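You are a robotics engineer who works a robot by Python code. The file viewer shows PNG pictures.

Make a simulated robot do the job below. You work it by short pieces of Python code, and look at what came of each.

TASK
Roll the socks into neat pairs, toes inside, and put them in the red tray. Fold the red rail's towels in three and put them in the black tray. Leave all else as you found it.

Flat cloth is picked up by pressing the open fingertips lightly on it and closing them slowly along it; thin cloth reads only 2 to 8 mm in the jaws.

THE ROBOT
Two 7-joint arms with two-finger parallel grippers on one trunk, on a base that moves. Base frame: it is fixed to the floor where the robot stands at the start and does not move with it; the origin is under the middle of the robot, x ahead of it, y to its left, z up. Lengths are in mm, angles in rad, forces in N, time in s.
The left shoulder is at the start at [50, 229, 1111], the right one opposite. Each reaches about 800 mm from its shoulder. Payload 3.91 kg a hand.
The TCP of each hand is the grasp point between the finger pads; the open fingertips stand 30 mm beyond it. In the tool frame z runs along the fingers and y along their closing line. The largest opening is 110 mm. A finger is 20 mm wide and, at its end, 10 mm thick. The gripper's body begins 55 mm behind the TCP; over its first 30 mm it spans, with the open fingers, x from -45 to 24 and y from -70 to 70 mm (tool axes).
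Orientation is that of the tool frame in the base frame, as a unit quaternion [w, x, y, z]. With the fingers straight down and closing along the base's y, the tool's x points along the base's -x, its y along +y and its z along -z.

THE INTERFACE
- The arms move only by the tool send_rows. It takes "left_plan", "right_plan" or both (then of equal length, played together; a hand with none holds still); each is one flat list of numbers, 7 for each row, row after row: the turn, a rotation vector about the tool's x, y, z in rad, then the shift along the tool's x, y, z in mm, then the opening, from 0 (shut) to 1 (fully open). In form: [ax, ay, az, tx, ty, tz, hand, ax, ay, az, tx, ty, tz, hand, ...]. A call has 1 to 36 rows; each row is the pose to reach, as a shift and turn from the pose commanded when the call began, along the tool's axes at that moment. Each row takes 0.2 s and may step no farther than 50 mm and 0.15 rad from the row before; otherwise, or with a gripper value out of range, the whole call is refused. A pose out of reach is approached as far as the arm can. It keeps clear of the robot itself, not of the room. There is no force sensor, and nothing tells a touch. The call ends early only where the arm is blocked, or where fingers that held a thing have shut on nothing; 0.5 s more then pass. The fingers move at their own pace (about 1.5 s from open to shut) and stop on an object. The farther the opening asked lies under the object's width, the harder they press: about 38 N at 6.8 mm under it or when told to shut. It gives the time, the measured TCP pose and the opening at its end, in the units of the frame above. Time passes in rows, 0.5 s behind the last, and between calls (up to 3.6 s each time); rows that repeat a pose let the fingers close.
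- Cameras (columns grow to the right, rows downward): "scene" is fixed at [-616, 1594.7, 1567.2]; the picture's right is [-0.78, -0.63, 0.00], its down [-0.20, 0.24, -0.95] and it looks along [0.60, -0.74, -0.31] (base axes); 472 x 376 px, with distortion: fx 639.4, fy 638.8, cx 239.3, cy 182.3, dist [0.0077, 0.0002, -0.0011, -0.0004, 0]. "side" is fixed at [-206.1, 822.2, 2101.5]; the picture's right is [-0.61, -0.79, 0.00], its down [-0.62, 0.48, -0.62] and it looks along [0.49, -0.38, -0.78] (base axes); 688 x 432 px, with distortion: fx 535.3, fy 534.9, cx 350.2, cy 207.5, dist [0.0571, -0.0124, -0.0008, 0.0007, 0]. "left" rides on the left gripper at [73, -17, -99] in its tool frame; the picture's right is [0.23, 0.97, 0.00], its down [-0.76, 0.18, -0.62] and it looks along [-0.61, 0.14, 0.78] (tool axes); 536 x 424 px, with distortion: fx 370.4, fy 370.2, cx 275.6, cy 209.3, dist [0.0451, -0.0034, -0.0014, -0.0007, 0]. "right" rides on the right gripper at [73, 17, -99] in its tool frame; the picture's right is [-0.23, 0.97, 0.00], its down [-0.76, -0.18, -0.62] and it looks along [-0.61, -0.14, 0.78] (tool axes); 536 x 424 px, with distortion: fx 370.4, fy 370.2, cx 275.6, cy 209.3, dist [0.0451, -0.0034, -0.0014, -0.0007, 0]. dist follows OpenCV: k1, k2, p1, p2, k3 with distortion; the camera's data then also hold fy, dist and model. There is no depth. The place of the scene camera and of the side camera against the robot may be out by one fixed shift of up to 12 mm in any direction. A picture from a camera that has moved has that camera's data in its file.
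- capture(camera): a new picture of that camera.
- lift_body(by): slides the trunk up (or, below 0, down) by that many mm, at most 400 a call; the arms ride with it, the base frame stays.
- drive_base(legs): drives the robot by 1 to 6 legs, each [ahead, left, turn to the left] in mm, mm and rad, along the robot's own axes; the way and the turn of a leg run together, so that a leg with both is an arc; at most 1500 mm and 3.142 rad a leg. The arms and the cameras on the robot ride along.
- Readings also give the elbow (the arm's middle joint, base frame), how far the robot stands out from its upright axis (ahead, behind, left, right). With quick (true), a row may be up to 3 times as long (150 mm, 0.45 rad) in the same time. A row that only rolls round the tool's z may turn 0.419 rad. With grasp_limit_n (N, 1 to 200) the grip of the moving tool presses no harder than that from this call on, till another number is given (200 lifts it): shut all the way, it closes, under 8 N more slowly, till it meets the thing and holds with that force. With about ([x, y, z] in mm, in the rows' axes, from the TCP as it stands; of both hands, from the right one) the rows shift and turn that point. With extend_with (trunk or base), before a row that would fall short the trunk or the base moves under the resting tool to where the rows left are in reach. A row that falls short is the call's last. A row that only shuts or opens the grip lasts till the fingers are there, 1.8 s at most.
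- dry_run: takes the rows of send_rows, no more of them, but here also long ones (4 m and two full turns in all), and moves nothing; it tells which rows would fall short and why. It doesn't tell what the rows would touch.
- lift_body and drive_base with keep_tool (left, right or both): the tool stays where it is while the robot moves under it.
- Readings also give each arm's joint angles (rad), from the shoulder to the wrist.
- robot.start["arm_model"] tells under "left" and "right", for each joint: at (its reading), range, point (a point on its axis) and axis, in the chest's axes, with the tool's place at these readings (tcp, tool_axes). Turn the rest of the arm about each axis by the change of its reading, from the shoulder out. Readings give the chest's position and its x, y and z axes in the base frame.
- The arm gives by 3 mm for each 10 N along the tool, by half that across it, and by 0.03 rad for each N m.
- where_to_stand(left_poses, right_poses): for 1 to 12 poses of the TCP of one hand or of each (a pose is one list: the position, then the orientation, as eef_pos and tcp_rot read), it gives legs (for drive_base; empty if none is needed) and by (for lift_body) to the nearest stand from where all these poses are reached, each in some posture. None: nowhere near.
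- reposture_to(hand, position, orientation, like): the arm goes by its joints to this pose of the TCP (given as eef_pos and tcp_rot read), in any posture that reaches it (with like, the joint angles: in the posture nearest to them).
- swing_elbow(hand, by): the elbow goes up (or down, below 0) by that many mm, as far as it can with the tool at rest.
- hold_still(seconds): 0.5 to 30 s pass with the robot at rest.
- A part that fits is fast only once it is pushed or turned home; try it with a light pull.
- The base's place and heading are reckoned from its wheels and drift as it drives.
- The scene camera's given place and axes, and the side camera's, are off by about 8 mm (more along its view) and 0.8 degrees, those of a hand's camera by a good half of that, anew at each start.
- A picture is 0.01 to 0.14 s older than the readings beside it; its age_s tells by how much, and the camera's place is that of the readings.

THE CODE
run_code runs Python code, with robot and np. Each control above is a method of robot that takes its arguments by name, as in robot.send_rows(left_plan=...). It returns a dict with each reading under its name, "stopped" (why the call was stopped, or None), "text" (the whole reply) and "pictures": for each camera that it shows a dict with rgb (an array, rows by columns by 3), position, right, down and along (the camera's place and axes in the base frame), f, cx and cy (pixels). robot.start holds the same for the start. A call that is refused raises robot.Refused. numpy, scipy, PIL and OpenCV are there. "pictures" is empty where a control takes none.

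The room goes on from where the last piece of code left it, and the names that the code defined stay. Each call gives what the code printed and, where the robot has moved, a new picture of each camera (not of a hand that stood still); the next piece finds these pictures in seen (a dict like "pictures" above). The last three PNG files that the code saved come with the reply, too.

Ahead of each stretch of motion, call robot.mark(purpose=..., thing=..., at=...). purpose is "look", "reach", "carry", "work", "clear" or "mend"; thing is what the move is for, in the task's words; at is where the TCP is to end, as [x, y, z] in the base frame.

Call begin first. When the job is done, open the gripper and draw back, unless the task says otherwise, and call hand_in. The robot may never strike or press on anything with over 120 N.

Request:
begin()

```text
The code runs in /workdir/runs/start0.
time_s: 0.0
left_eef_pos: [235.3, 345.3, 1317.2]
left_tcp_rot: [0.001, -0.003, 1.0, 0.001]
left_grip_width: 109.9
left_joint angles: [0.358, 2.559, 0.227, 1.604, -0.492, 2.014, -2.906]
left_elbow: [-23.0, 396.0, 1362.1]
right_eef_pos: [352.8, 19.9, 1307.9]
right_tcp_rot: [-0.002, -0.001, 1.0, 0.0]
right_grip_width: 109.9
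right_joint angles: [2.683, -0.005, -1.958, 1.025, 2.698, -1.897, 0.993]
right_elbow: [193.9, -209.0, 1384.9]
trunk travel left (down, up): [-331.0, 172.0]
robot x, y, heading: [-0.9, -0.0, 0.0]
stands out: [400.0, 300.0, 460.0, 300.0]
chest position: [0.0, -0.1, 1110.7]
chest axes: [[1.0, 0.0, 0.0], [0.0, 1.0, 0.0], [0.0, 0.0, 1.0]]
at 0 s; pictures: scene, right, left, side
```

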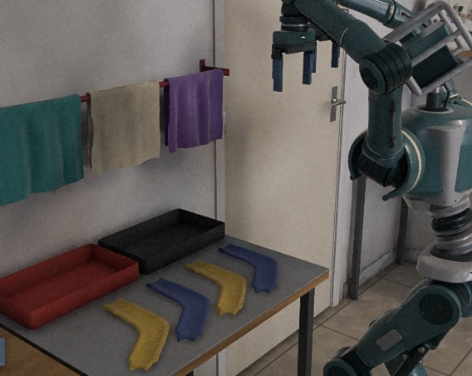

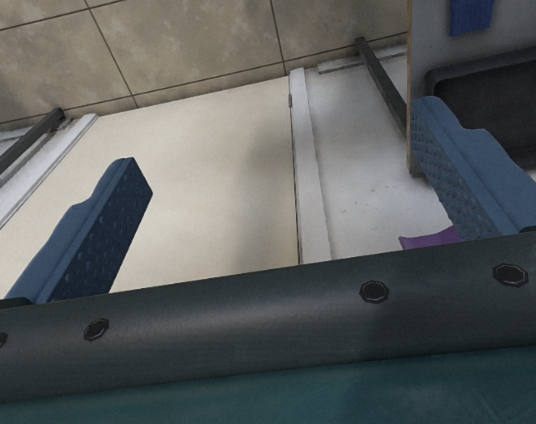

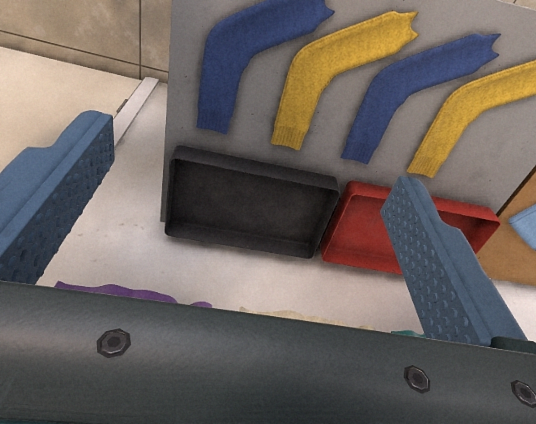

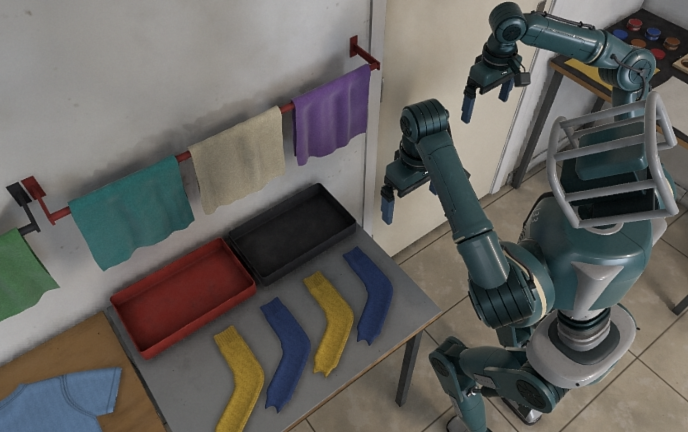

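```python
import cv2, os, json
from PIL import Image
print(robot.start.keys())
for k,v in robot.start['pictures'].items():
    print(k, {a:(b if a!='rgb' else b.shape) for a,b in v.items()})
print(robot.start['arm_model'])
print(robot.start['text'])
def save(img,name,s=2):
    Image.fromarray(img).resize((int(img.shape[1]*s),int(img.shape[0]*s)),Image.LANCZOS).save(name)
P0=robot.start['pictures']
save(P0['scene']['rgb'],'scene0.png',3)
save(P0['side']['rgb'],'side0.png',2.5)
save(P0['left']['rgb'],'left0.png',3)
print([m for m in dir(robot) if not m.startswith('_')])
```

```text
dict_keys(['stopped', 'text', 'time_s', 'left_eef_pos', 'left_tcp_rot', 'left_grip_width', 'left_joint angles', 'left_elbow', 'right_eef_pos', 'right_tcp_rot', 'right_grip_width', 'right_joint angles', 'right_elbow', 'trunk travel left (down, up)', 'robot x, y, heading', 'stands out', 'chest position', 'chest axes', 'pictures', 'arm_model'])
scene {'position': array([-616. , 1594.7, 1567.2]), 'right': array([-0.779, -0.627,  0.   ]), 'down': array([-0.1959,  0.2433, -0.95  ]), 'along': array([ 0.5956, -0.74  , -0.3124]), 'f': 639.4, 'cx': 239.3, 'cy': 182.3, 'fy': 638.8, 'dist': array([ 0.0077,  0.0002, -0.0011, -0.0004,  0.    ]), 'model': 'radial', 'age_s': 0.116, 'rgb': (376, 472, 3)}
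right {'position': array([ 279.5,   36.4, 1406.2]), 'right': array([ 0.2257,  0.9742, -0.0026]), 'down': array([ 0.7642, -0.1754,  0.6207]), 'along': array([ 0.6042, -0.1422, -0.784 ]), 'f': 370.4, 'cx': 275.6, 'cy': 209.3, 'fy': 370.2, 'dist': array([ 0.0451, -0.0034, -0.0014, -0.0007,  0.    ]), 'model': 'radial', 'age_s': 0.133, 'rgb': (424, 536, 3)}
left {'position': array([ 162.3,  328.3, 1416.1]), 'right': array([-2.341e-01,  9.722e-01,  7.000e-04]), 'down': array([0.7591, 0.1824, 0.6249]), 'along': array([ 0.6074,  0.1468, -0.7807]), 'f': 370.4, 'cx': 275.6, 'cy': 209.3, 'fy': 370.2, 'dist': array([ 0.0451, -0.0034, -0.0014, -0.0007,  0.    ]), 'model': 'radial', 'age_s': 0.117, 'rgb': (424, 536, 3)}
side {'position': array([-206.1,  822.2, 2101.5]), 'right': array([-0.6085, -0.7936,  0.    ]), 'down': array([-0.6206,  0.4759, -0.6232]), 'along': array([ 0.4946, -0.3792, -0.7821]), 'f': 535.3, 'cx': 350.2, 'cy': 207.5, 'fy': 534.9, 'dist': array([ 0.0571, -0.0124, -0.0008,  0.0007,  0.    ]), 'model': 'radial', 'age_s': 0.104, 'rgb': (432, 688, 3)}
{'left': {'at': [0.35797, 2.55883, 0.22637, 1.60448, -0.49131, 2.01481, -2.90562], 'range': [[-1.15192, 2.96706], [-0.40143, 2.56563], [-2.56563, 2.56563], [0.03491, 2.51327], [-2.86234, 2.86234], [-2.00713, 2.00713], [-3.00197, 3.00197]], 'point': [[50.0, 164.6, 0.0], [50.0, 229.0, 0.0], [22.8, 280.2, 72.7], [-23.3, 395.8, 251.6], [55.8, 387.0, 308.8], [235.1, 345.0, 396.6], [235.2, 345.1, 341.6]], 'axis': [[0.0, -1.0, 0.0], [0.9366, 0.0, 0.3503], [0.2925, -0.5503, -0.7821], [0.3981, 0.8137, -0.4237], [-0.8788, 0.2059, -0.4304], [0.2269, 0.9739, 0.0026], [-0.0015, -0.0023, 1.0]], 'slides': [False, False, False, False, False, False, False], 'tcp': [235.4, 345.4, 206.6], 'tool_axes': [[-1.0, -0.0071, -0.0015], [-0.0071,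 1.0, 0.0023], [0.0015, 0.0023, -1.0]]}, 'right': {'at': [2.68222, -0.00541, -1.95774, 1.02486, 2.69898, -1.8977, 0.99292], 'range': [[-1.15192, 2.96706], [-0.40143, 2.56563], [-2.56563, 2.56563], [0.03491, 2.51327], [-2.86234, 2.86234], [-2.00713, 2.00713], [-3.00197, 3.00197]], 'point': [[50.0, -164.6, 0.0], [50.0, -229.0, 0.0], [91.2, -228.5, 83.4], [194.2, -208.8, 274.4], [247.9, -142.1, 322.1], [353.5, 20.0, 387.1], [353.3, 19.9, 332.1]], 'axis': [[0.0, -1.0, 0.0], [0.8963, 0.0, -0.4434], [0.4434, 0.0054, 0.8963], [-0.8309, 0.3774, 0.4088], [0.5174, 0.7943, 0.3185], [0.8384, -0.545, -0.003], [-0.0041, -0.0007, -1.0]], 'slides': [False, False, False, False, False, False, False], 'tcp': [352.7, 19.8, 197.1], 'tool_axes': [[-1.0, -0.0015, 0.0041], [-0.0015, 1.0, -0.0007], [-0.0041, -0.0007, -1.0]]}}
time_s: 0.0
left_eef_pos: [235.3, 345.3, 1317.2]
left_tcp_rot: [0.001, -0.003, 1.0, 0.001]
left_grip_width: 109.9
left_joint angles: [0.358, 2.559, 0.227, 1.604, -0.492, 2.014, -2.906]
left_elbow: [-23.0, 396.0, 1362.1]
right_eef_pos: [352.8, 19.9, 1307.9]
right_tcp_rot: [-0.002, -0.001, 1.0, 0.0]
right_grip_width: 109.9
right_joint angles: [2.683, -0.005, -1.958, 1.025, 2.698, -1.897, 0.993]
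right_elbow: [193.9, -209.0, 1384.9]
trunk travel left (down, up): [-331.0, 172.0]
robot x, y, heading: [-0.9, -0.0, 0.0]
stands out: [400.0, 300.0, 460.0, 300.0]
chest position: [0.0, -0.1, 1110.7]
chest axes: [[1.0, 0.0, 0.0], [0.0, 1.0, 0.0], [0.0, 0.0, 1.0]]
['Refused', 'start']
at 0 s; pictures: scene0.png, side0.png, left0.png
```

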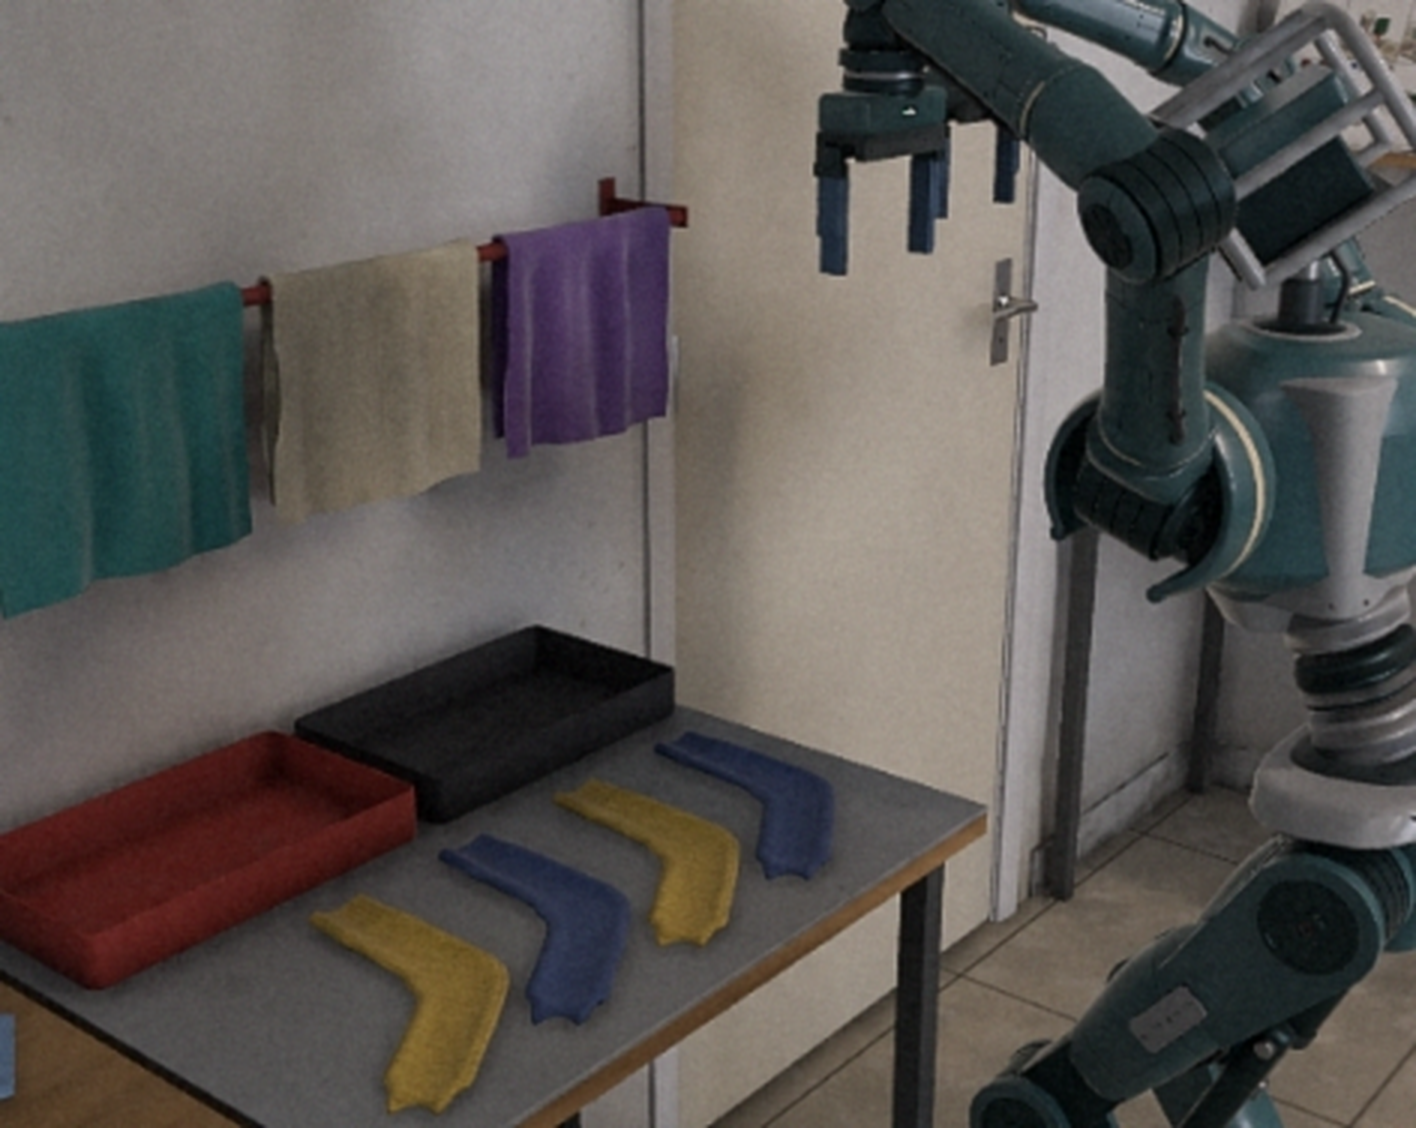

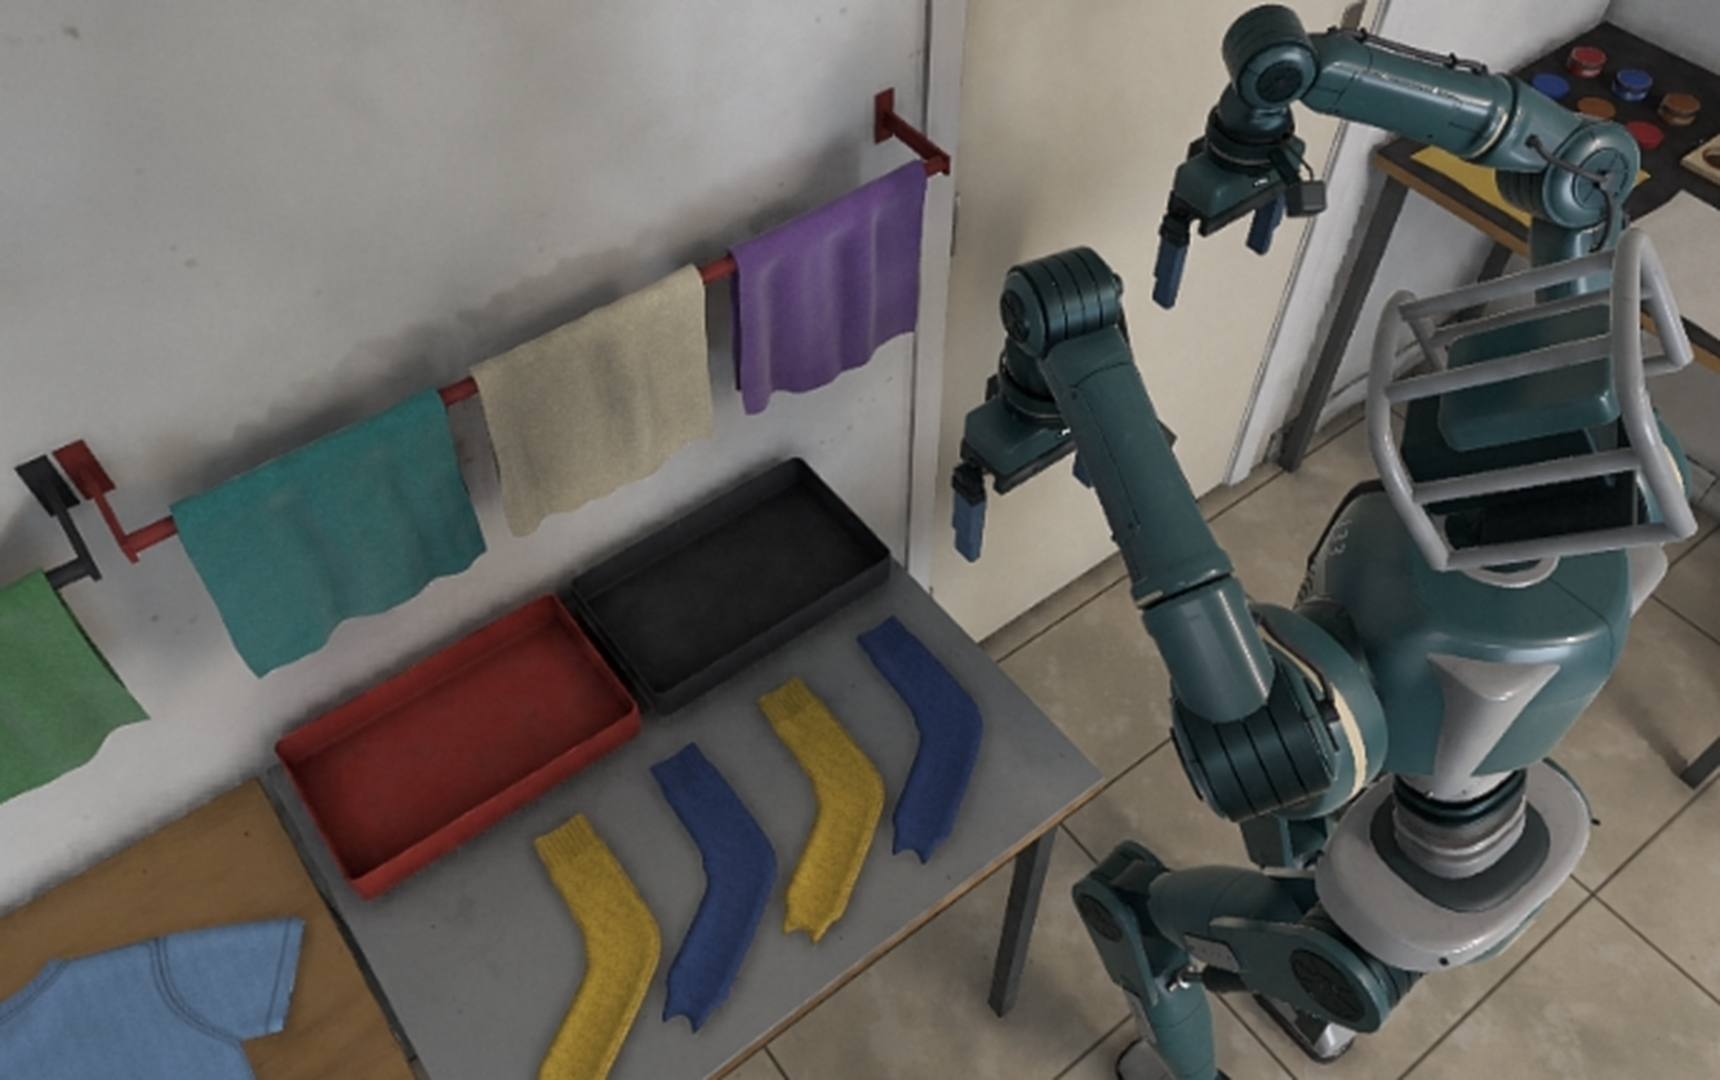

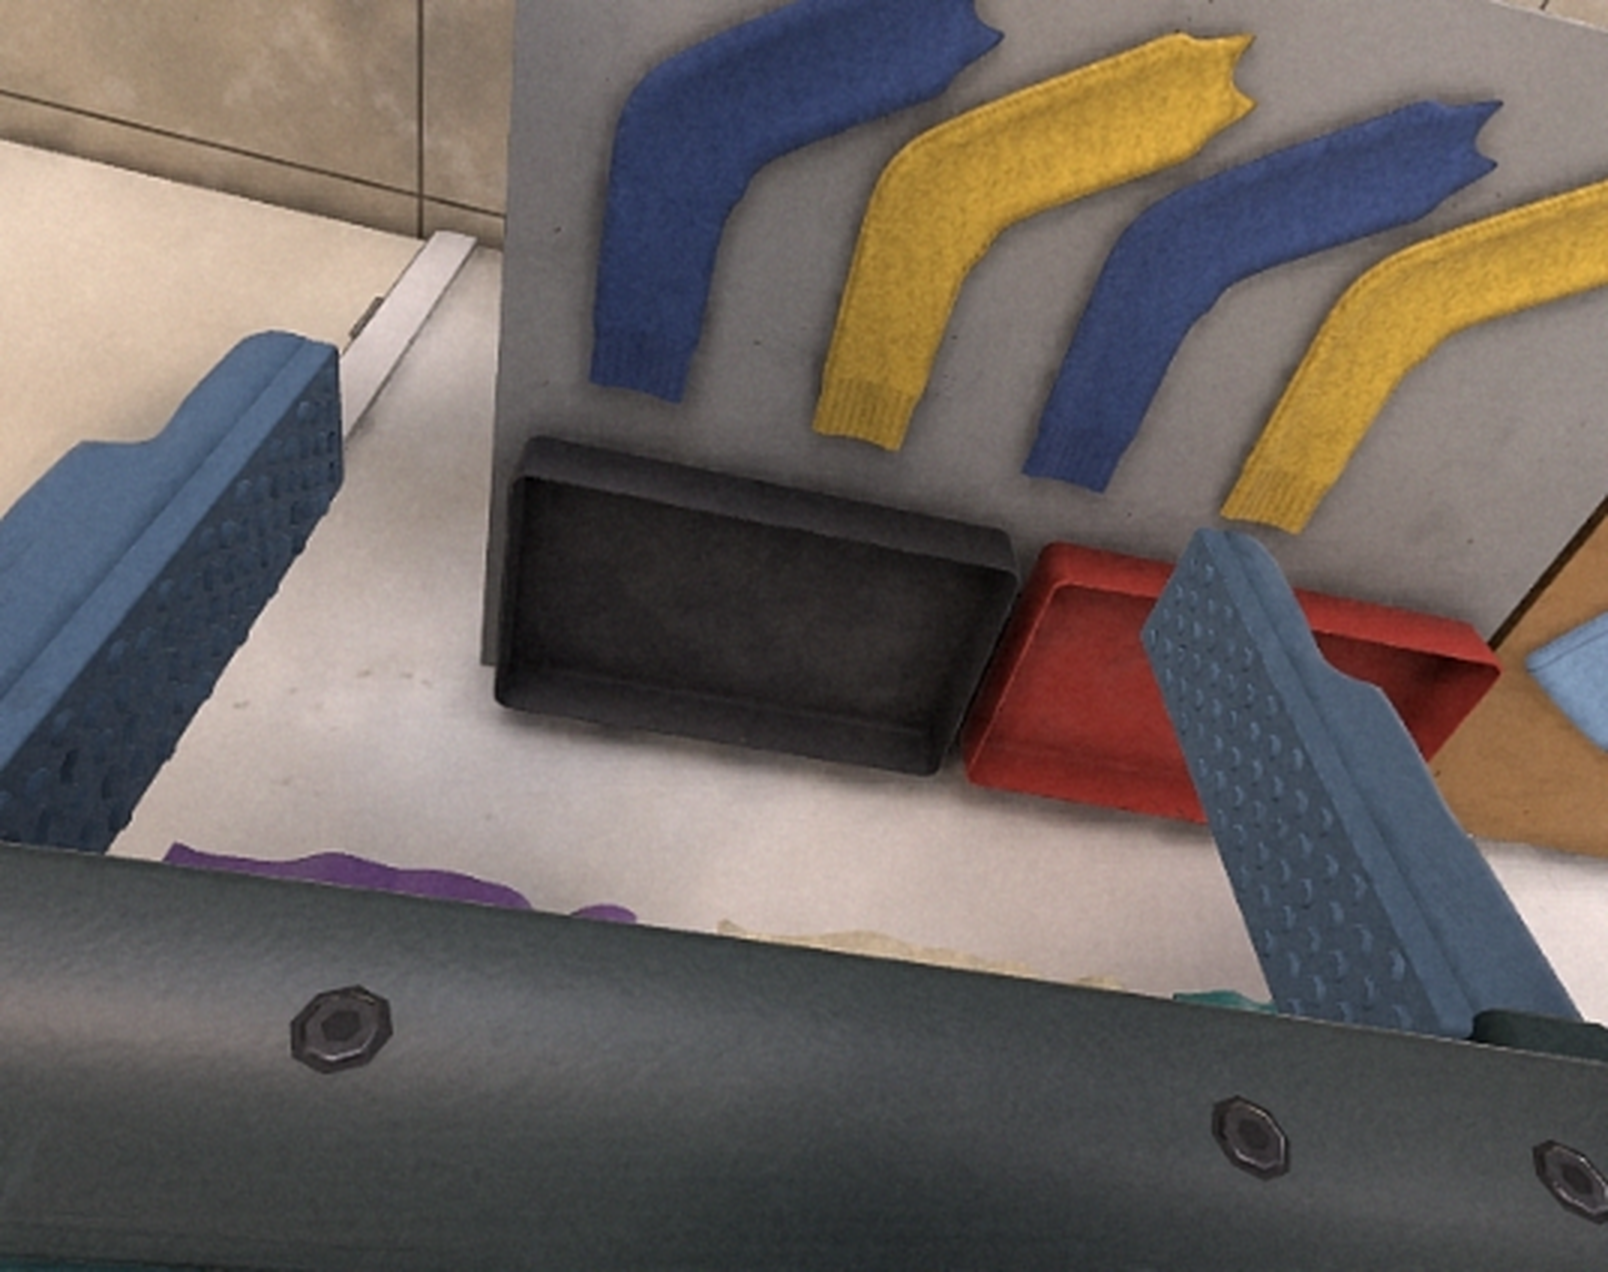

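```python
from scipy.spatial.transform import Rotation as Rot
from scipy.optimize import least_squares
np.set_printoptions(precision=1,suppress=True,linewidth=160)
def K(c): return np.array([[c['f'],0,c['cx']],[0,c.get('fy',c['f']),c['cy']],[0,0,1.]])
def Rc(c):
    R=np.array([c['right'],c['down'],c['along']],float)
    u,s,vt=np.linalg.svd(R); return u@vt
def ray(c,uv):
    p=cv2.undistortPoints(np.array(uv,float).reshape(-1,1,2),K(c),np.array(c['dist'],float)).reshape(-1,2)
    d=np.c_[p,np.ones(len(p))]@Rc(c)
    d/=np.linalg.norm(d,axis=1)[:,None]
    return d if np.ndim(uv)>1 else d[0]
def proj(c,X):
    X=np.array(X,float); one=X.ndim==1
    Y=(X.reshape(-1,3)-c['position'])@Rc(c).T
    uv,_=cv2.projectPoints(Y,np.zeros(3),np.zeros(3),K(c),np.array(c['dist'],float))
    uv=uv.reshape(-1,2); return uv[0] if one else uv
def onz(c,uv,z):
    d=ray(c,uv); o=np.array(c['position'])
    t=(z-o[2])/d[...,2]
    return o+d*np.expand_dims(t,-1)
def onx(c,uv,x):
    d=ray(c,uv); o=np.array(c['position'])
    t=(x-o[0])/d[...,0]
    return o+d*np.expand_dims(t,-1)
def tri(obs):
    A=np.zeros((3,3));b=np.zeros(3)
    for c,uv in obs:
        d=ray(c,uv);M=np.eye(3)-np.outer(d,d);A+=M;b+=M@c['position']
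    X=np.linalg.solve(A,b)
    return X,[np.round(proj(c,X)-np.array(uv),1) for c,uv in obs]
def up(p,s): return [(p[0]+0.5)/s-0.5,(p[1]+0.5)/s-0.5]
sc,sd,lf=P0['scene'],P0['side'],P0['left']
pts={
'tableFR':[(sc,up((986,808),3)),(sd,up((1103,776),2.5))],
'B1 cuff R':[(sc,up((690,733),3)),(sd,up((893,616),2.5)),(lf,up((590,382),3))],
'B1 cuff L':[(sc,up((655,748),3)),(sd,up((857,637),2.5)),(lf,up((682,402),3))],
'Y1 cuff R':[(sc,up((592,780),3)),(sd,up((797,677),2.5)),(lf,up((813,430),3))],
'Y1 cuff L':[(sc,up((555,797),3)),(sd,up((758,700),2.5)),(lf,up((898,451),3))],
'B2 cuff R':[(sc,up((480,835),3)),(sd,up((694,742),2.5)),(lf,up((1023,472),3))],
'B2 cuff L':[(sc,up((440,855),3)),(sd,up((650,768),2.5)),(lf,up((1103,492),3))],
'Y2 cuff R':[(sc,up((355,896),3)),(sd,up((582,813),2.5)),(lf,up((1221,514),3))],
'Y2 cuff L':[(sc,up((310,918),3)),(sd,up((534,842),2.5)),(lf,up((1299,533),3))],
'Y1 toe a':[(sc,up((703,946),3)),(sd,up((816,944),2.5)),(lf,up((1254,35),3))],
'Y1 toe b':[(sc,up((661,946),3)),(sd,up((785,932),2.5)),(lf,up((1256,105),3))],
'B2 toe a':[(sc,up((580,1024),3)),(sd,up((695,1033),2.5)),(lf,up((1503,101),3))],
'B2 toe b':[(sc,up((533,1024),3)),(sd,up((663,1021),2.5)),(lf,up((1498,165),3))],
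'blk rim FR':[(sc,up((674,668),3)),(sd,up((889,553),2.5)),(lf,up((515,480),3))],
'blk rim BR':[(sc,up((538,626),3)),(sd,up((797,458),2.5)),(lf,up((497,703),3))],
'blk rim FL':[(sc,up((436,785),3)),(sd,up((660,695),2.5)),(lf,up((1016,574),3))],
'blk rim BL':[(sc,up((297,722),3)),(sd,up((574,582),2.5)),(lf,up((936,774),3))],
'red rim FR':[(sc,up((414,790),3)),(sd,up((637,710),2.5)),(lf,up((1058,583),3))],
'red rim BR':[(sc,up((275,732),3)),(sd,up((553,594),2.5)),(lf,up((968,780),3))],
'red rim FL':[(sc,up((92,945),3)),(sd,up((360,882),2.5)),(lf,up((1499,668),3))],
'rail end R':[(sc,up((684,215),3)),(sd,up((945,163),2.5))],
'rail plate R top':[(sc,up((606,179),3)),(sd,up((884,91),2.5))],
'purple top R':[(sc,up((667,210),3)),(sd,up((923,162),2.5))],
'purple top L':[(sc,up((497,236),3)),(sd,up((730,247),2.5))],
'purple bot R':[(sc,up((667,415),3)),(sd,up((917,330),2.5))],
'purple bot L':[(sc,up((509,458),3)),(sd,up((747,414),2.5))],
'beige top R':[(sc,up((473,240),3)),(sd,up((695,265),2.5))],
'beige top L':[(sc,up((266,278),3)),(sd,up((471,367),2.5))],
'beige bot R':[(sc,up((480,470),3)),(sd,up((712,430),2.5))],
'beige bot L':[(sc,up((277,520),3)),(sd,up((515,535),2.5))],
'teal top R':[(sc,up((237,283),3)),(sd,up((434,389),2.5))],
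'teal bot R':[(sc,up((252,533),3)),(sd,up((487,549),2.5))],
'teal bot L':[(sc,up((3,618),3)),(sd,up((259,679),2.5))],
}
for k,o in pts.items():
    X,e=tri(o); print(k,X,e)
```

```text
tableFR [187.9 211.  798. ] [array([-0.5, -0.1]), array([0.5, 0.2])]
B1 cuff R [488.6 264.1 805.6] [array([0.7, 0.6]), array([ 0.2, -0.8]), array([1.3, 0.9])]
B1 cuff L [487.5 318.1 809.2] [array([0.7, 0.4]), array([ 0.1, -0.2]), array([0.6, 1.2])]
Y1 cuff R [491.1 401.1 802.9] [array([1.4, 1. ]), array([-0., -1.]), array([1.4, 1.5])]
Y1 cuff L [490.  454.4 806.8] [array([0.8, 0.7]), array([ 0.2, -0.7]), array([0.9, 1. ])]
B2 cuff R [494.2 539.4 798.4] [array([2.4, 1.5]), array([-0.5, -0.6]), array([0.9, 2.7])]
B2 cuff L [492.9 592.9 801.9] [array([1.1, 1.2]), array([ 0.4, -0.6]), array([1. , 1.9])]
Y2 cuff R [496.8 678.7 795.5] [array([3., 2.]), array([-0.8, -0.6]), array([0.9, 3. ])]
Y2 cuff L [494.5 732.3 800.1] [array([1.5, 1.7]), array([ 0.3, -0.7]), array([1.2, 2.2])]
Y1 toe a [229.6 563.  797.2] [array([0.2, 0.6]), array([ 0.2, -0.9]), array([ 1.1, -0.1])]
Y1 toe b [258.8 580.  794.6] [array([0.1, 0.5]), array([ 0.2, -0.8]), array([0.9, 0. ])]
B2 toe a [231.  702.9 794. ] [array([0.5, 1. ]), array([ 0.6, -1. ]), array([1.4, 0.9])]
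B2 toe b [260.  721.4 791.5] [array([0.8, 1.1]), array([ 0.4, -0.9]), array([1.2, 1.3])]
blk rim FR [535.9 233.  852.9] [array([0.4, 0.5]), array([ 0.4, -0.7]), array([1.3, 0.7])]
blk rim BR [722.2 232.5 851.9] [array([0.9, 1. ]), array([ 0.5, -0.5]), array([1.2, 1.9])]
blk rim FL [544.4 546.1 836.2] [array([1.3, 0.8]), array([-0.4, -0.2]), array([0.3, 1.4])]
blk rim BL [728.3 547.7 845.2] [array([1.9, 1.5]), array([-0.6,  0.1]), array([0.2, 2.5])]
red rim FR [541.6 574.6 841.1] [array([1.3, 1.4]), array([ 0. , -0.9]), array([1.2, 1.6])]
red rim BR [729.5 573.6 843.5] [array([1.6, 1.5]), array([-0.3, -0.2]), array([0.5, 2.2])]
red rim FL [545.7 893.8 831.9] [array([2.1, 0.9]), array([-1.5, -0.1]), array([-0.1,  0.9])]
rail end R [ 632.9   95.8 1280.1] [array([0.7, 0.2]), array([-0.9, -0.3])]
rail plate R top [ 736.3   95.  1307. ] [array([1.4, 0.4]), array([-1.6, -0.7])]
purple top R [ 638.4  117.9 1287.4] [array([0.3, 0.1]), array([-0.3, -0.1])]
purple top L [ 652.6  339.4 1286. ] [array([1.3, 0.5]), array([-1.6, -0.7])]
purple bot R [ 627.7  130.  1079.1] [array([1. , 0.2]), array([-1. , -0.4])]
purple bot L [ 638.   349.1 1078.3] [array([1.2, 0.4]), array([-1.3, -0.5])]
beige top R [ 646.   379.3 1288.7] [array([0.6, 0.2]), array([-0.7, -0.3])]
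beige top L [ 659.3  600.7 1282.4] [array([1.4, 0.6]), array([-1.7, -0.7])]
beige bot R [ 641.2  387.9 1075.3] [array([0.3, 0.1]), array([-0.3, -0.1])]
beige bot L [ 642.4  618.3 1080.1] [array([2.3, 0.9]), array([-2.5, -0.9])]
teal top R [ 650.8  637.4 1284.8] [array([1.1, 0.5]), array([-1.3, -0.5])]
teal bot R [ 645.   645.4 1075.5] [array([1.5, 0.6]), array([-1.6, -0.6])]
teal bot L [ 647.4  873.7 1063.7] [array([2.6, 1.1]), array([-2.8, -0.8])]
at 0 s; pictures: none, as the robot has not moved
```

```python
def crop(c,box,s,name=None,grid=20,gain=1.0):
    img=c['rgb'] if isinstance(c,dict) else c
    x0,y0,x1,y1=box
    a=np.clip(255*(img[y0:y1,x0:x1]/255.)**(1/gain),0,255).astype(np.uint8)
    a=cv2.resize(a,None,fx=s,fy=s,interpolation=cv2.INTER_CUBIC)
    if grid:
        for x in range(-(-x0//grid)*grid,x1,grid):
            X=int((x-x0+0.5)*s); cv2.line(a,(X,0),(X,8),(255,255,0),1); cv2.putText(a,str(x),(X-12,22),0,0.4,(255,255,0),1)
            for y in range(-(-y0//grid)*grid,y1,grid):
                Y=int((y-y0+0.5)*s); cv2.circle(a,(X,Y),1,(0,255,255),-1)
        for y in range(-(-y0//grid)*grid,y1,grid):
            Y=int((y-y0+0.5)*s); cv2.line(a,(0,Y),(8,Y),(255,255,0),1); cv2.putText(a,str(y),(10,Y+4),0,0.4,(255,255,0),1)
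    if name: Image.fromarray(a).save(name)
    return a
crop(sc,(150,170,472,376),4,'a.png',gain=1.5)
crop(sd,(280,230,688,432),3.5,'b.png',gain=1.5)
a=crop(sc,(250,0,370,110),6,gain=1.5,grid=10); b=crop(sd,(370,60,540,240),5,gain=1.5,grid=10)
h=max(a.shape[0],b.shape[0])
def hcat(L):
    h=max(a.shape[0] for a in L)
    return np.hstack([np.pad(a,((0,h-a.shape[0]),(0,4),(0,0))) for a in L])
def vcat(L):
    w=max(a.shape[1] for a in L)
    return np.vstack([np.pad(a,((0,4),(0,w-a.shape[1]),(0,0))) for a in L])
Image.fromarray(hcat([a,b])).save('c.png')
```

```text
at 0 s; pictures: a.png, b.png, c.png
```

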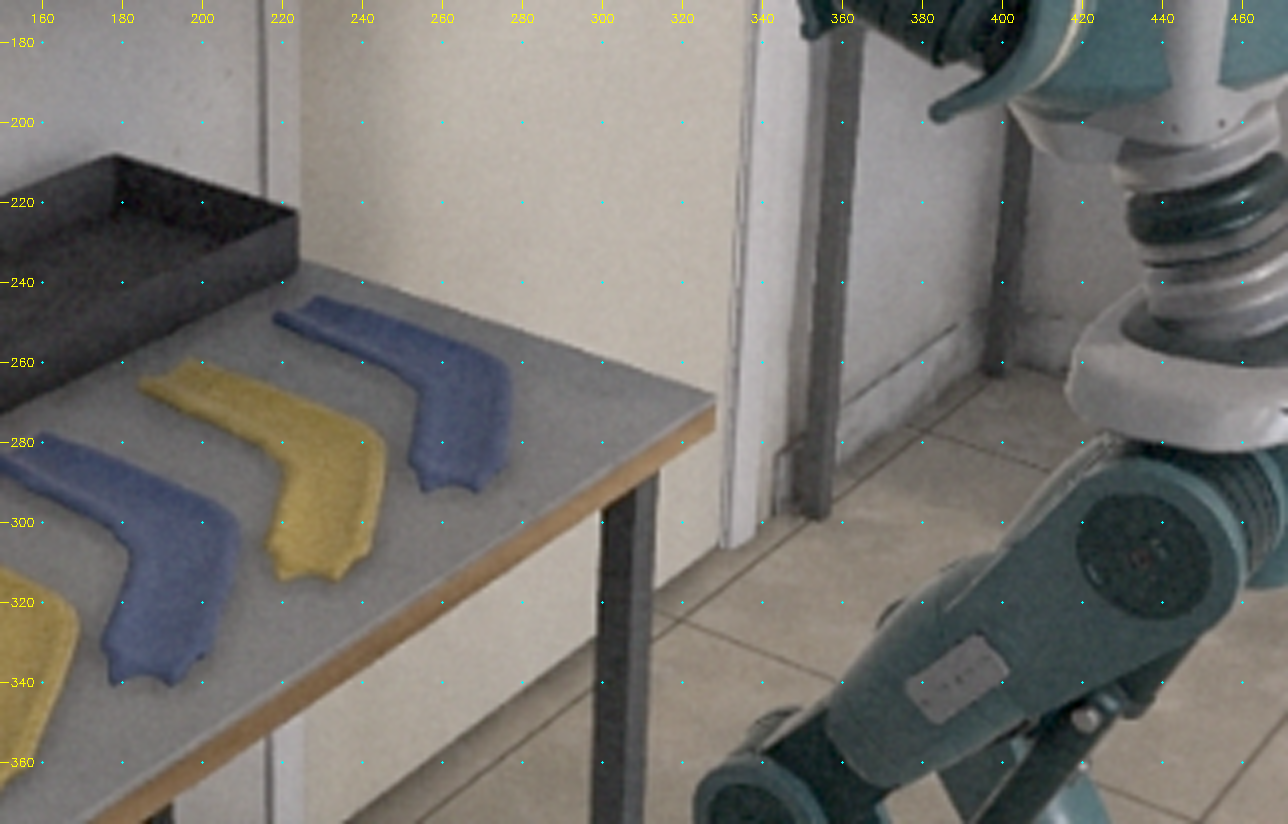

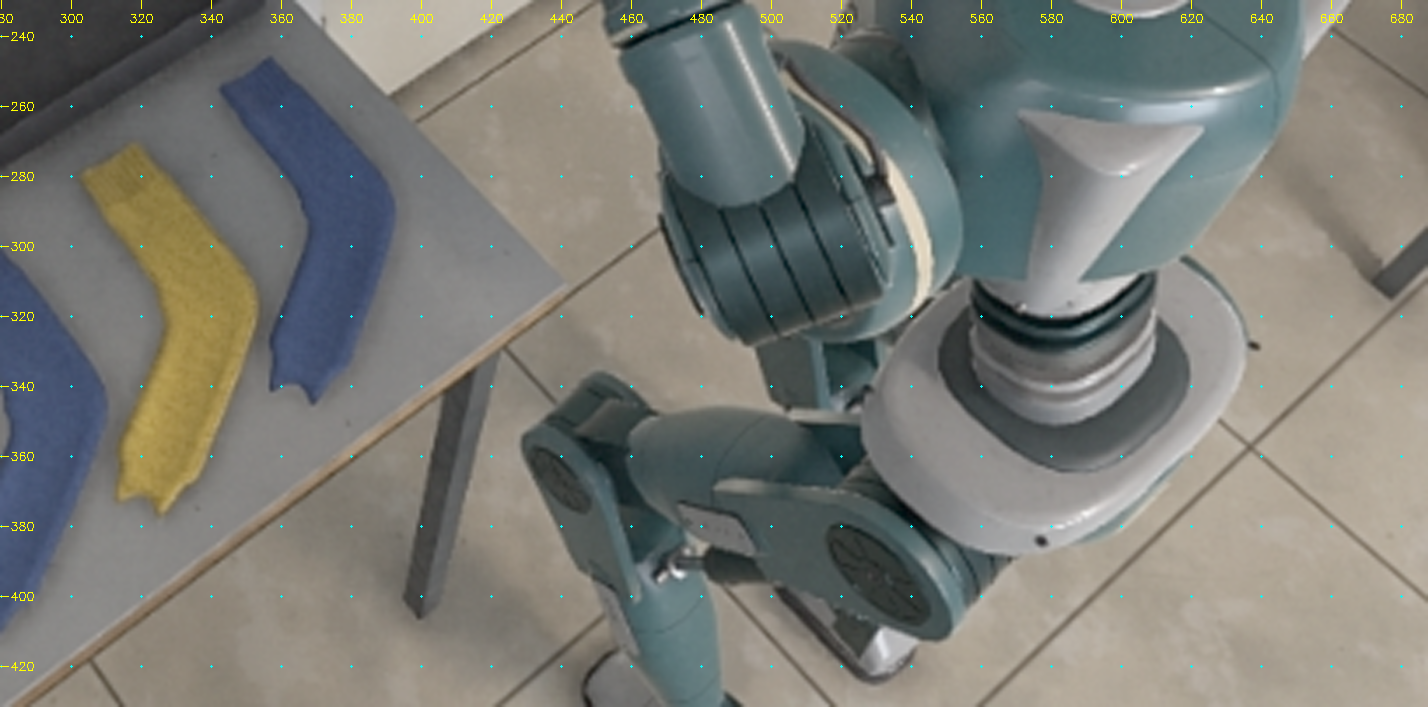

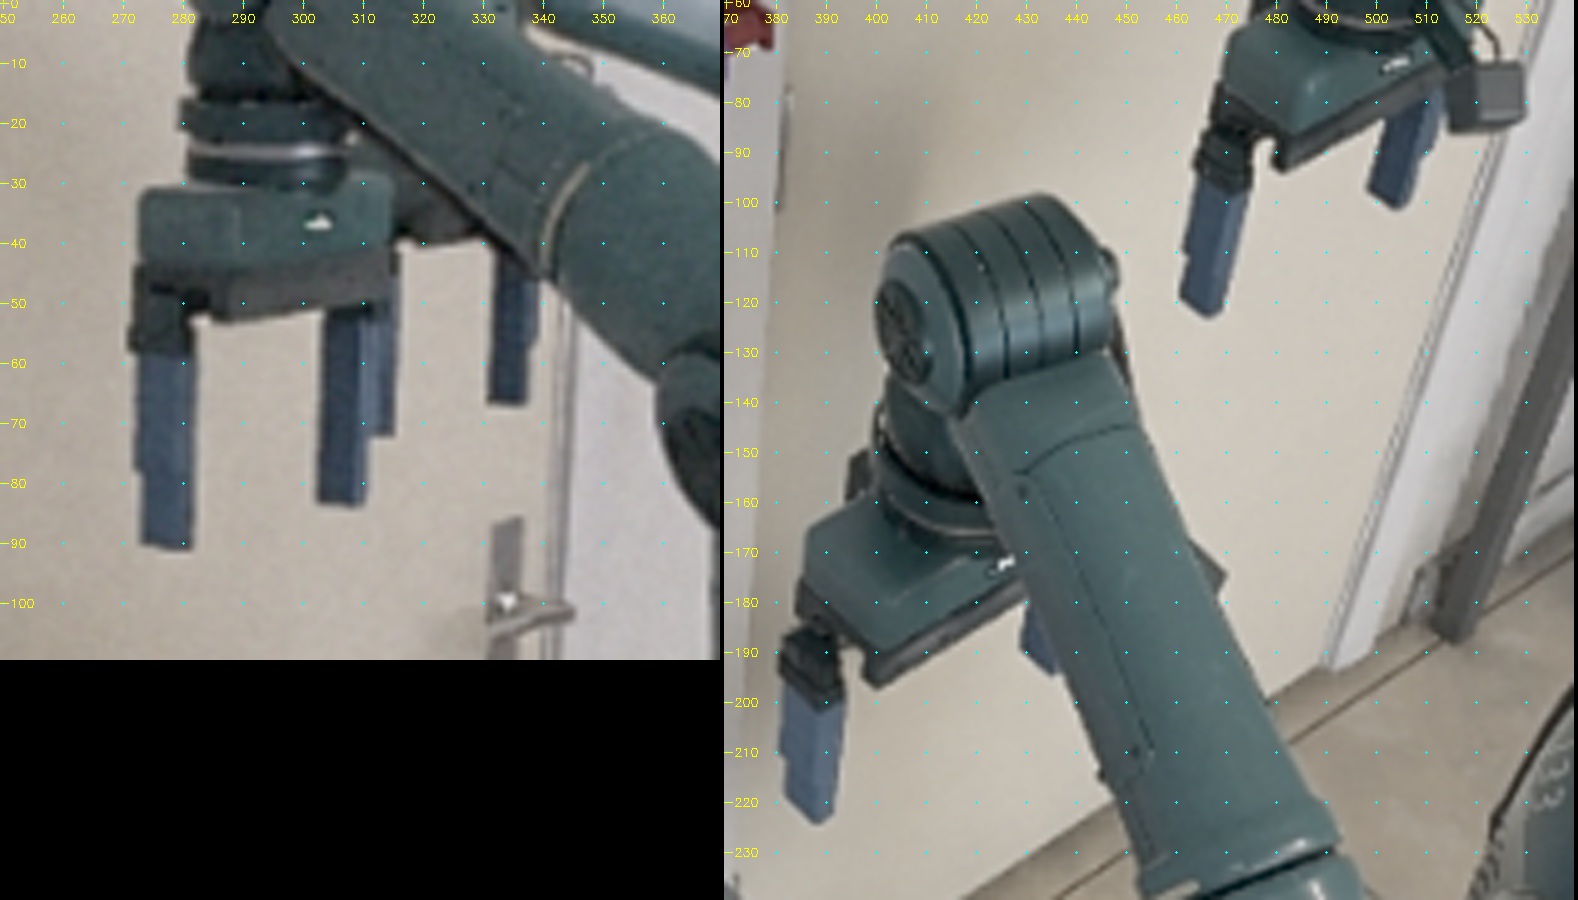

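```python
def qR(q): return Rot.from_quat([q[1],q[2],q[3],q[0]]).as_matrix()
def Rq(R):
    q=Rot.from_matrix(R).as_quat(); return [float(q[3]),float(q[0]),float(q[1]),float(q[2])]
def adj(c,p):
    d=dict(c); R=Rot.from_rotvec(p[3:6]).as_matrix(); M=Rc(c)@R.T
    d['position']=np.array(c['position'])+p[:3]; d['right'],d['down'],d['along']=M
    return d
S=robot.start
def tip(S,h,s):
    R=qR(S[h+'_tcp_rot']); return np.array(S[h+'_eef_pos'])+R@np.array([0,s*(S[h+'_grip_width']/2+5),30])
known=[(tip(S,'left',1),[('sc',(277.3,90.3)),('sd',(386.5,221))]),
(tip(S,'left',-1),[('sc',(306.3,83.3))]),
(tip(S,'right',1),[('sc',(311.5,72)),('sd',(465,120.2))]),
(tip(S,'right',-1),[('sc',(334,66.7)),('sd',(502.6,99))])]
cams={'sc':sc,'sd':sd,'lf':lf}
for X,o in known: print(X,[(k,proj(cams[k],X)-uv) for k,uv in o])
nm={id(sc):'sc',id(sd):'sd',id(lf):'lf'}
keys=[k for k in pts if ('cuff' in k or 'toe' in k or k=='tableFR' or k in('blk rim BR','red rim BR','rail end R','rail plate R top','purple bot R','beige bot R','teal bot R','teal bot L','purple top R','beige top R','teal top R','blk rim FR','blk rim BL','red rim FR'))]
X0=np.array([tri(pts[k])[0] for k in keys])
def res(v):
    cs={k:adj(cams[k],v[6*i:6*i+6]) for i,k in enumerate(['sc','sd','lf'])}
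    X=v[21:].reshape(-1,3); r=[]
    for i,(sp,sr) in enumerate([(8,.008),(8,.008),(3.5,.007)]):
        r+=list(v[6*i:6*i+3]/sp)+list(v[6*i+3:6*i+6]/sr)
    for k,x in zip(keys,X):
        for c,uv in pts[k]: r+=list((proj(cs[nm[id(c)]],x)-uv)/(0.5 if 'rim' not in k else 1.2))
        if 'cuff' in k: r.append((x[2]-v[18]-4)/3)
        if 'toe' in k: r.append((x[2]-v[18]-2)/2)
        if k=='tableFR': r.append((x[2]-v[18])/1)
        if 'rim' in k: r.append((x[2]-v[19])/2)
        if 'top R' in k: r.append((x[2]-v[20])/2)
    for x,o in known:
        for k,uv in o: r+=list((proj(cs[k],x)-uv)/1.2)
    return np.array(r)
v0=np.r_[np.zeros(18),795,845,1285,X0.ravel()]
sol=least_squares(res,v0,x_scale=np.r_[np.tile([1,1,1,.001,.001,.001],3),1,1,1,np.ones(X0.size)],loss='soft_l1')
v=sol.x; print(sol.cost); 
for i in range(3): print(v[6*i:6*i+3],np.degrees(v[6*i+3:6*i+6]).round(2))
print(v[18:21])
SC,SD,LF=[adj(cams[k],v[6*i:6*i+6]) for i,k in enumerate(['sc','sd','lf'])]
ADJ={'scene':v[0:6].copy(),'side':v[6:12].copy()}
cs={'sc':SC,'sd':SD,'lf':LF}
for k,o in pts.items():
    X,e=tri([(cs[nm[id(c)]],uv) for c,uv in o]); print(k,X,np.abs(e).max())
print('knee',tri([(SC,(336,372)),(SD,(439,366))]))
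print('hip',tri([(SC,(435,308)),(SD,(530,394))]))
print('leg foot',onz(SD,[(395,401),(400,406),(404,400)],0))
print('foot',onz(SD,[(446,427),(455,415),(529,425),(540,417),(502,399)],10))
```

```text
[ 235.   405.3 1287.3] [('sc', array([-2.1,  9.5])), ('sd', array([-3.3,  5.1]))]
[ 235.7  285.4 1287.1] [('sc', array([-2.6,  9.3]))]
[ 352.6   79.8 1277.9] [('sc', array([-2.3,  8.9])), ('sd', array([-3.3,  3.8]))]
[ 352.8  -40.1 1277.9] [('sc', array([-2.6,  9.1])), ('sd', array([-3.6,  3.1]))]
29.528126562478633
[  4.    1.7 -10.1] [0.1 0.6 0.2]
[-3.   6.8 -1.4] [0.  0.2 0.3]
[-1.2  0.6 -3.1] [0.4 0.3 0.2]
[ 775.9  822.3 1259.2]
tableFR [190.  210.6 772.9] 0.3
B1 cuff R [494.4 266.1 778.3] 0.6
B1 cuff L [492.3 321.8 783.2] 0.2
Y1 cuff R [494.3 406.9 778.8] 0.5
Y1 cuff L [492.3 461.5 783.9] 0.5
B2 cuff R [495.  548.  777.2] 1.2
B2 cuff L [492.9 602.5 781.8] 0.3
Y2 cuff R [495.5 689.3 776.9] 1.4
Y2 cuff L [492.4 743.5 782.5] 0.2
Y1 toe a [226.1 572.  779.6] 0.2
Y1 toe b [255.5 589.3 776.9] 0.5
B2 toe a [226.1 713.6 778.8] 0.1
B2 toe b [255.2 732.3 776.2] 0.2
blk rim FR [544.2 233.6 824.6] 0.6
blk rim BR [733.8 233.6 822.9] 0.7
blk rim FL [546.3 554.9 814.9] 0.7
blk rim BL [732.6 556.5 822.9] 0.6
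red rim FR [543.  583.8 820.5] 0.6
red rim BR [733.3 582.9 821.6] 0.5
red rim FL [542.1 906.  816.7] 1.9
rail end R [ 654.3   84.6 1249.7] 0.2
rail plate R top [ 761.3   82.9 1275.8] 0.7
purple top R [ 659.7  107.4 1257.3] 0.3
purple top L [ 670.2  336.1 1257.6] 0.4
purple bot R [ 643.9  123.1 1047.6] 0.4
purple bot L [ 650.7  348.3 1049.1] 0.3
beige top R [ 662.6  377.3 1260.8] 0.5
beige top L [ 671.5  604.5 1256.6] 0.2
beige bot R [ 653.2  388.2 1046.5] 0.7
beige bot L [ 650.5  623.6 1053.8] 1.0
teal top R [ 662.2  642.1 1259.5] 0.7
teal bot R [ 652.5  651.4 1049.6] 0.1
teal bot L [ 650.6  883.1 1040.4] 0.6
knee (array([148. , 203.3, 456.3]), [array([0.3, 0. ]), array([-0.3, -0.1])])
hip (array([-104.7,  180.8,  746.8]), [array([-0.3, -0. ]), array([0.3, 0.1])])
leg foot [[246.5 260.9   0. ]
 [220.6 257.7   0. ]
 [228.5 230.6   0. ]]
foot [[  57.8  173.2   10. ]
 [  68.8  115.8   10. ]
 [-120.9  -79.4   10. ]
 [-126.1 -134.8   10. ]
 [   4.   -70.8   10. ]]
at 0 s; pictures: none, as the robot has not moved
```

```python
AM=robot.start['arm_model']
def fk(h,q,chest=np.zeros(3),CA=np.eye(3),full=False):
    m=AM[h]; R=np.eye(3); t=np.zeros(3); P=[];A=[]
    for i in range(7):
        a=np.array(m['axis'][i]);a=a/np.linalg.norm(a);p=np.array(m['point'][i])
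        P.append(R@p+t);A.append(R@a)
        Ri=Rot.from_rotvec(a*(q[i]-m['at'][i])).as_matrix()
        t=R@(p-Ri@p)+t; R=R@Ri
    T=np.array(m['tool_axes']).T; u,s,vt=np.linalg.svd(T);T=u@vt
    pos=CA@(R@np.array(m['tcp'])+t)+chest; Rt=CA@R@T
    if full: return pos,Rt,np.array(P)@CA.T+chest,np.array(A)@CA.T
    return pos,Rt
for h in('left','right'):
    p,R,P,A=fk(h,np.zeros(7),full=True); print(h,p,'\n',R.round(2),'\n',P,'\n',A.round(2))
    print(fk(h,S[h+'_joint angles'],np.array(S['chest position']))[0])
def ortho(c,z,xr=(170,760),yr=(190,940),s=1.5,grid=50,gain=1.2):
    xs=np.arange(xr[1],xr[0],-1/s); ys=np.arange(yr[1],yr[0],-1/s)
    X,Y=np.meshgrid(xs,ys,indexing='ij'); W=np.stack([X,Y,np.full_like(X,z)],-1).reshape(-1,3)
    Yc=(W-c['position'])@Rc(c).T; zz=np.maximum(Yc[:,2],1e-3); a=Yc[:,0]/zz;b=Yc[:,1]/zz; r2=np.minimum(a*a+b*b,3)
    k1,k2,p1,p2,_=c['dist']; f=1+k1*r2+k2*r2*r2
    u=(a*f+2*p1*a*b+p2*(r2+2*a*a))*c['f']+c['cx']; w=(b*f+p1*(r2+2*b*b)+2*p2*a*b)*c['fy']+c['cy']
    im=cv2.remap(c['rgb'],u.reshape(X.shape).astype(np.float32),w.reshape(X.shape).astype(np.float32),cv2.INTER_CUBIC)
    im=np.clip(255*(im/255.)**(1/gain),0,255).astype(np.uint8)
    if grid:
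        for x in range(-(-int(xr[0])//grid)*grid,int(xr[1]),grid):
            r=int((xr[1]-x)*s); cv2.putText(im,str(x),(2,r+4),0,0.4,(0,255,0),1)
            for y in range(-(-int(yr[0])//grid)*grid,int(yr[1]),grid):
                cc=int((yr[1]-y)*s); cv2.circle(im,(cc,r),1,(0,255,0),-1)
        for y in range(-(-int(yr[0])//grid)*grid,int(yr[1]),grid):
            cv2.putText(im,str(y),(int((yr[1]-y)*s)-12,12),0,0.4,(0,255,0),1)
    return im
def sv(a,n): Image.fromarray(a).save(n)
sv(ortho(LF,780,s=2),'a.png'); sv(ortho(SD,780,s=2),'b.png')
crop(sc,(60,50,240,190),7,'c.png',gain=1.5,grid=10)
```

```text
left [  50.  229. -800.] 
 [[-1.  0.  0.]
 [ 0.  1.  0.]
 [-0.  0. -1.]] 
 [[  50.   164.6    0. ]
 [  50.   229.     0. ]
 [  50.   229.   -93. ]
 [  70.   229.1 -310. ]
 [  50.   229.  -405.9]
 [  50.   229.  -610. ]
 [  50.   229.  -665. ]] 
 [[ 0. -1.  0.]
 [ 1.  0. -0.]
 [ 0. -0.  1.]
 [-0. -1. -0.]
 [-0. -0.  1.]
 [-0. -1. -0.]
 [-0. -0.  1.]]
[ 235.6  345.3 1317.5]
right [  50.  -229.1 -800. ] 
 [[-1. -0. -0.]
 [-0.  1. -0.]
 [ 0. -0. -1.]] 
 [[  50.  -164.6    0. ]
 [  50.  -229.     0. ]
 [  50.  -229.   -93. ]
 [  70.1 -228.9 -310. ]
 [  50.1 -229.  -405.9]
 [  50.1 -229.  -610. ]
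 [  50.  -229.1 -665. ]] 
 [[ 0. -1.  0.]
 [-1.  0.  0.]
 [-0. -0. -1.]
 [ 0. -1. -0.]
 [ 0. -0. -1.]
 [ 0. -1.  0.]
 [-0. -0. -1.]]
[ 352.9   19.5 1308.1]
at 0 s; pictures: a.png, b.png, c.png
```

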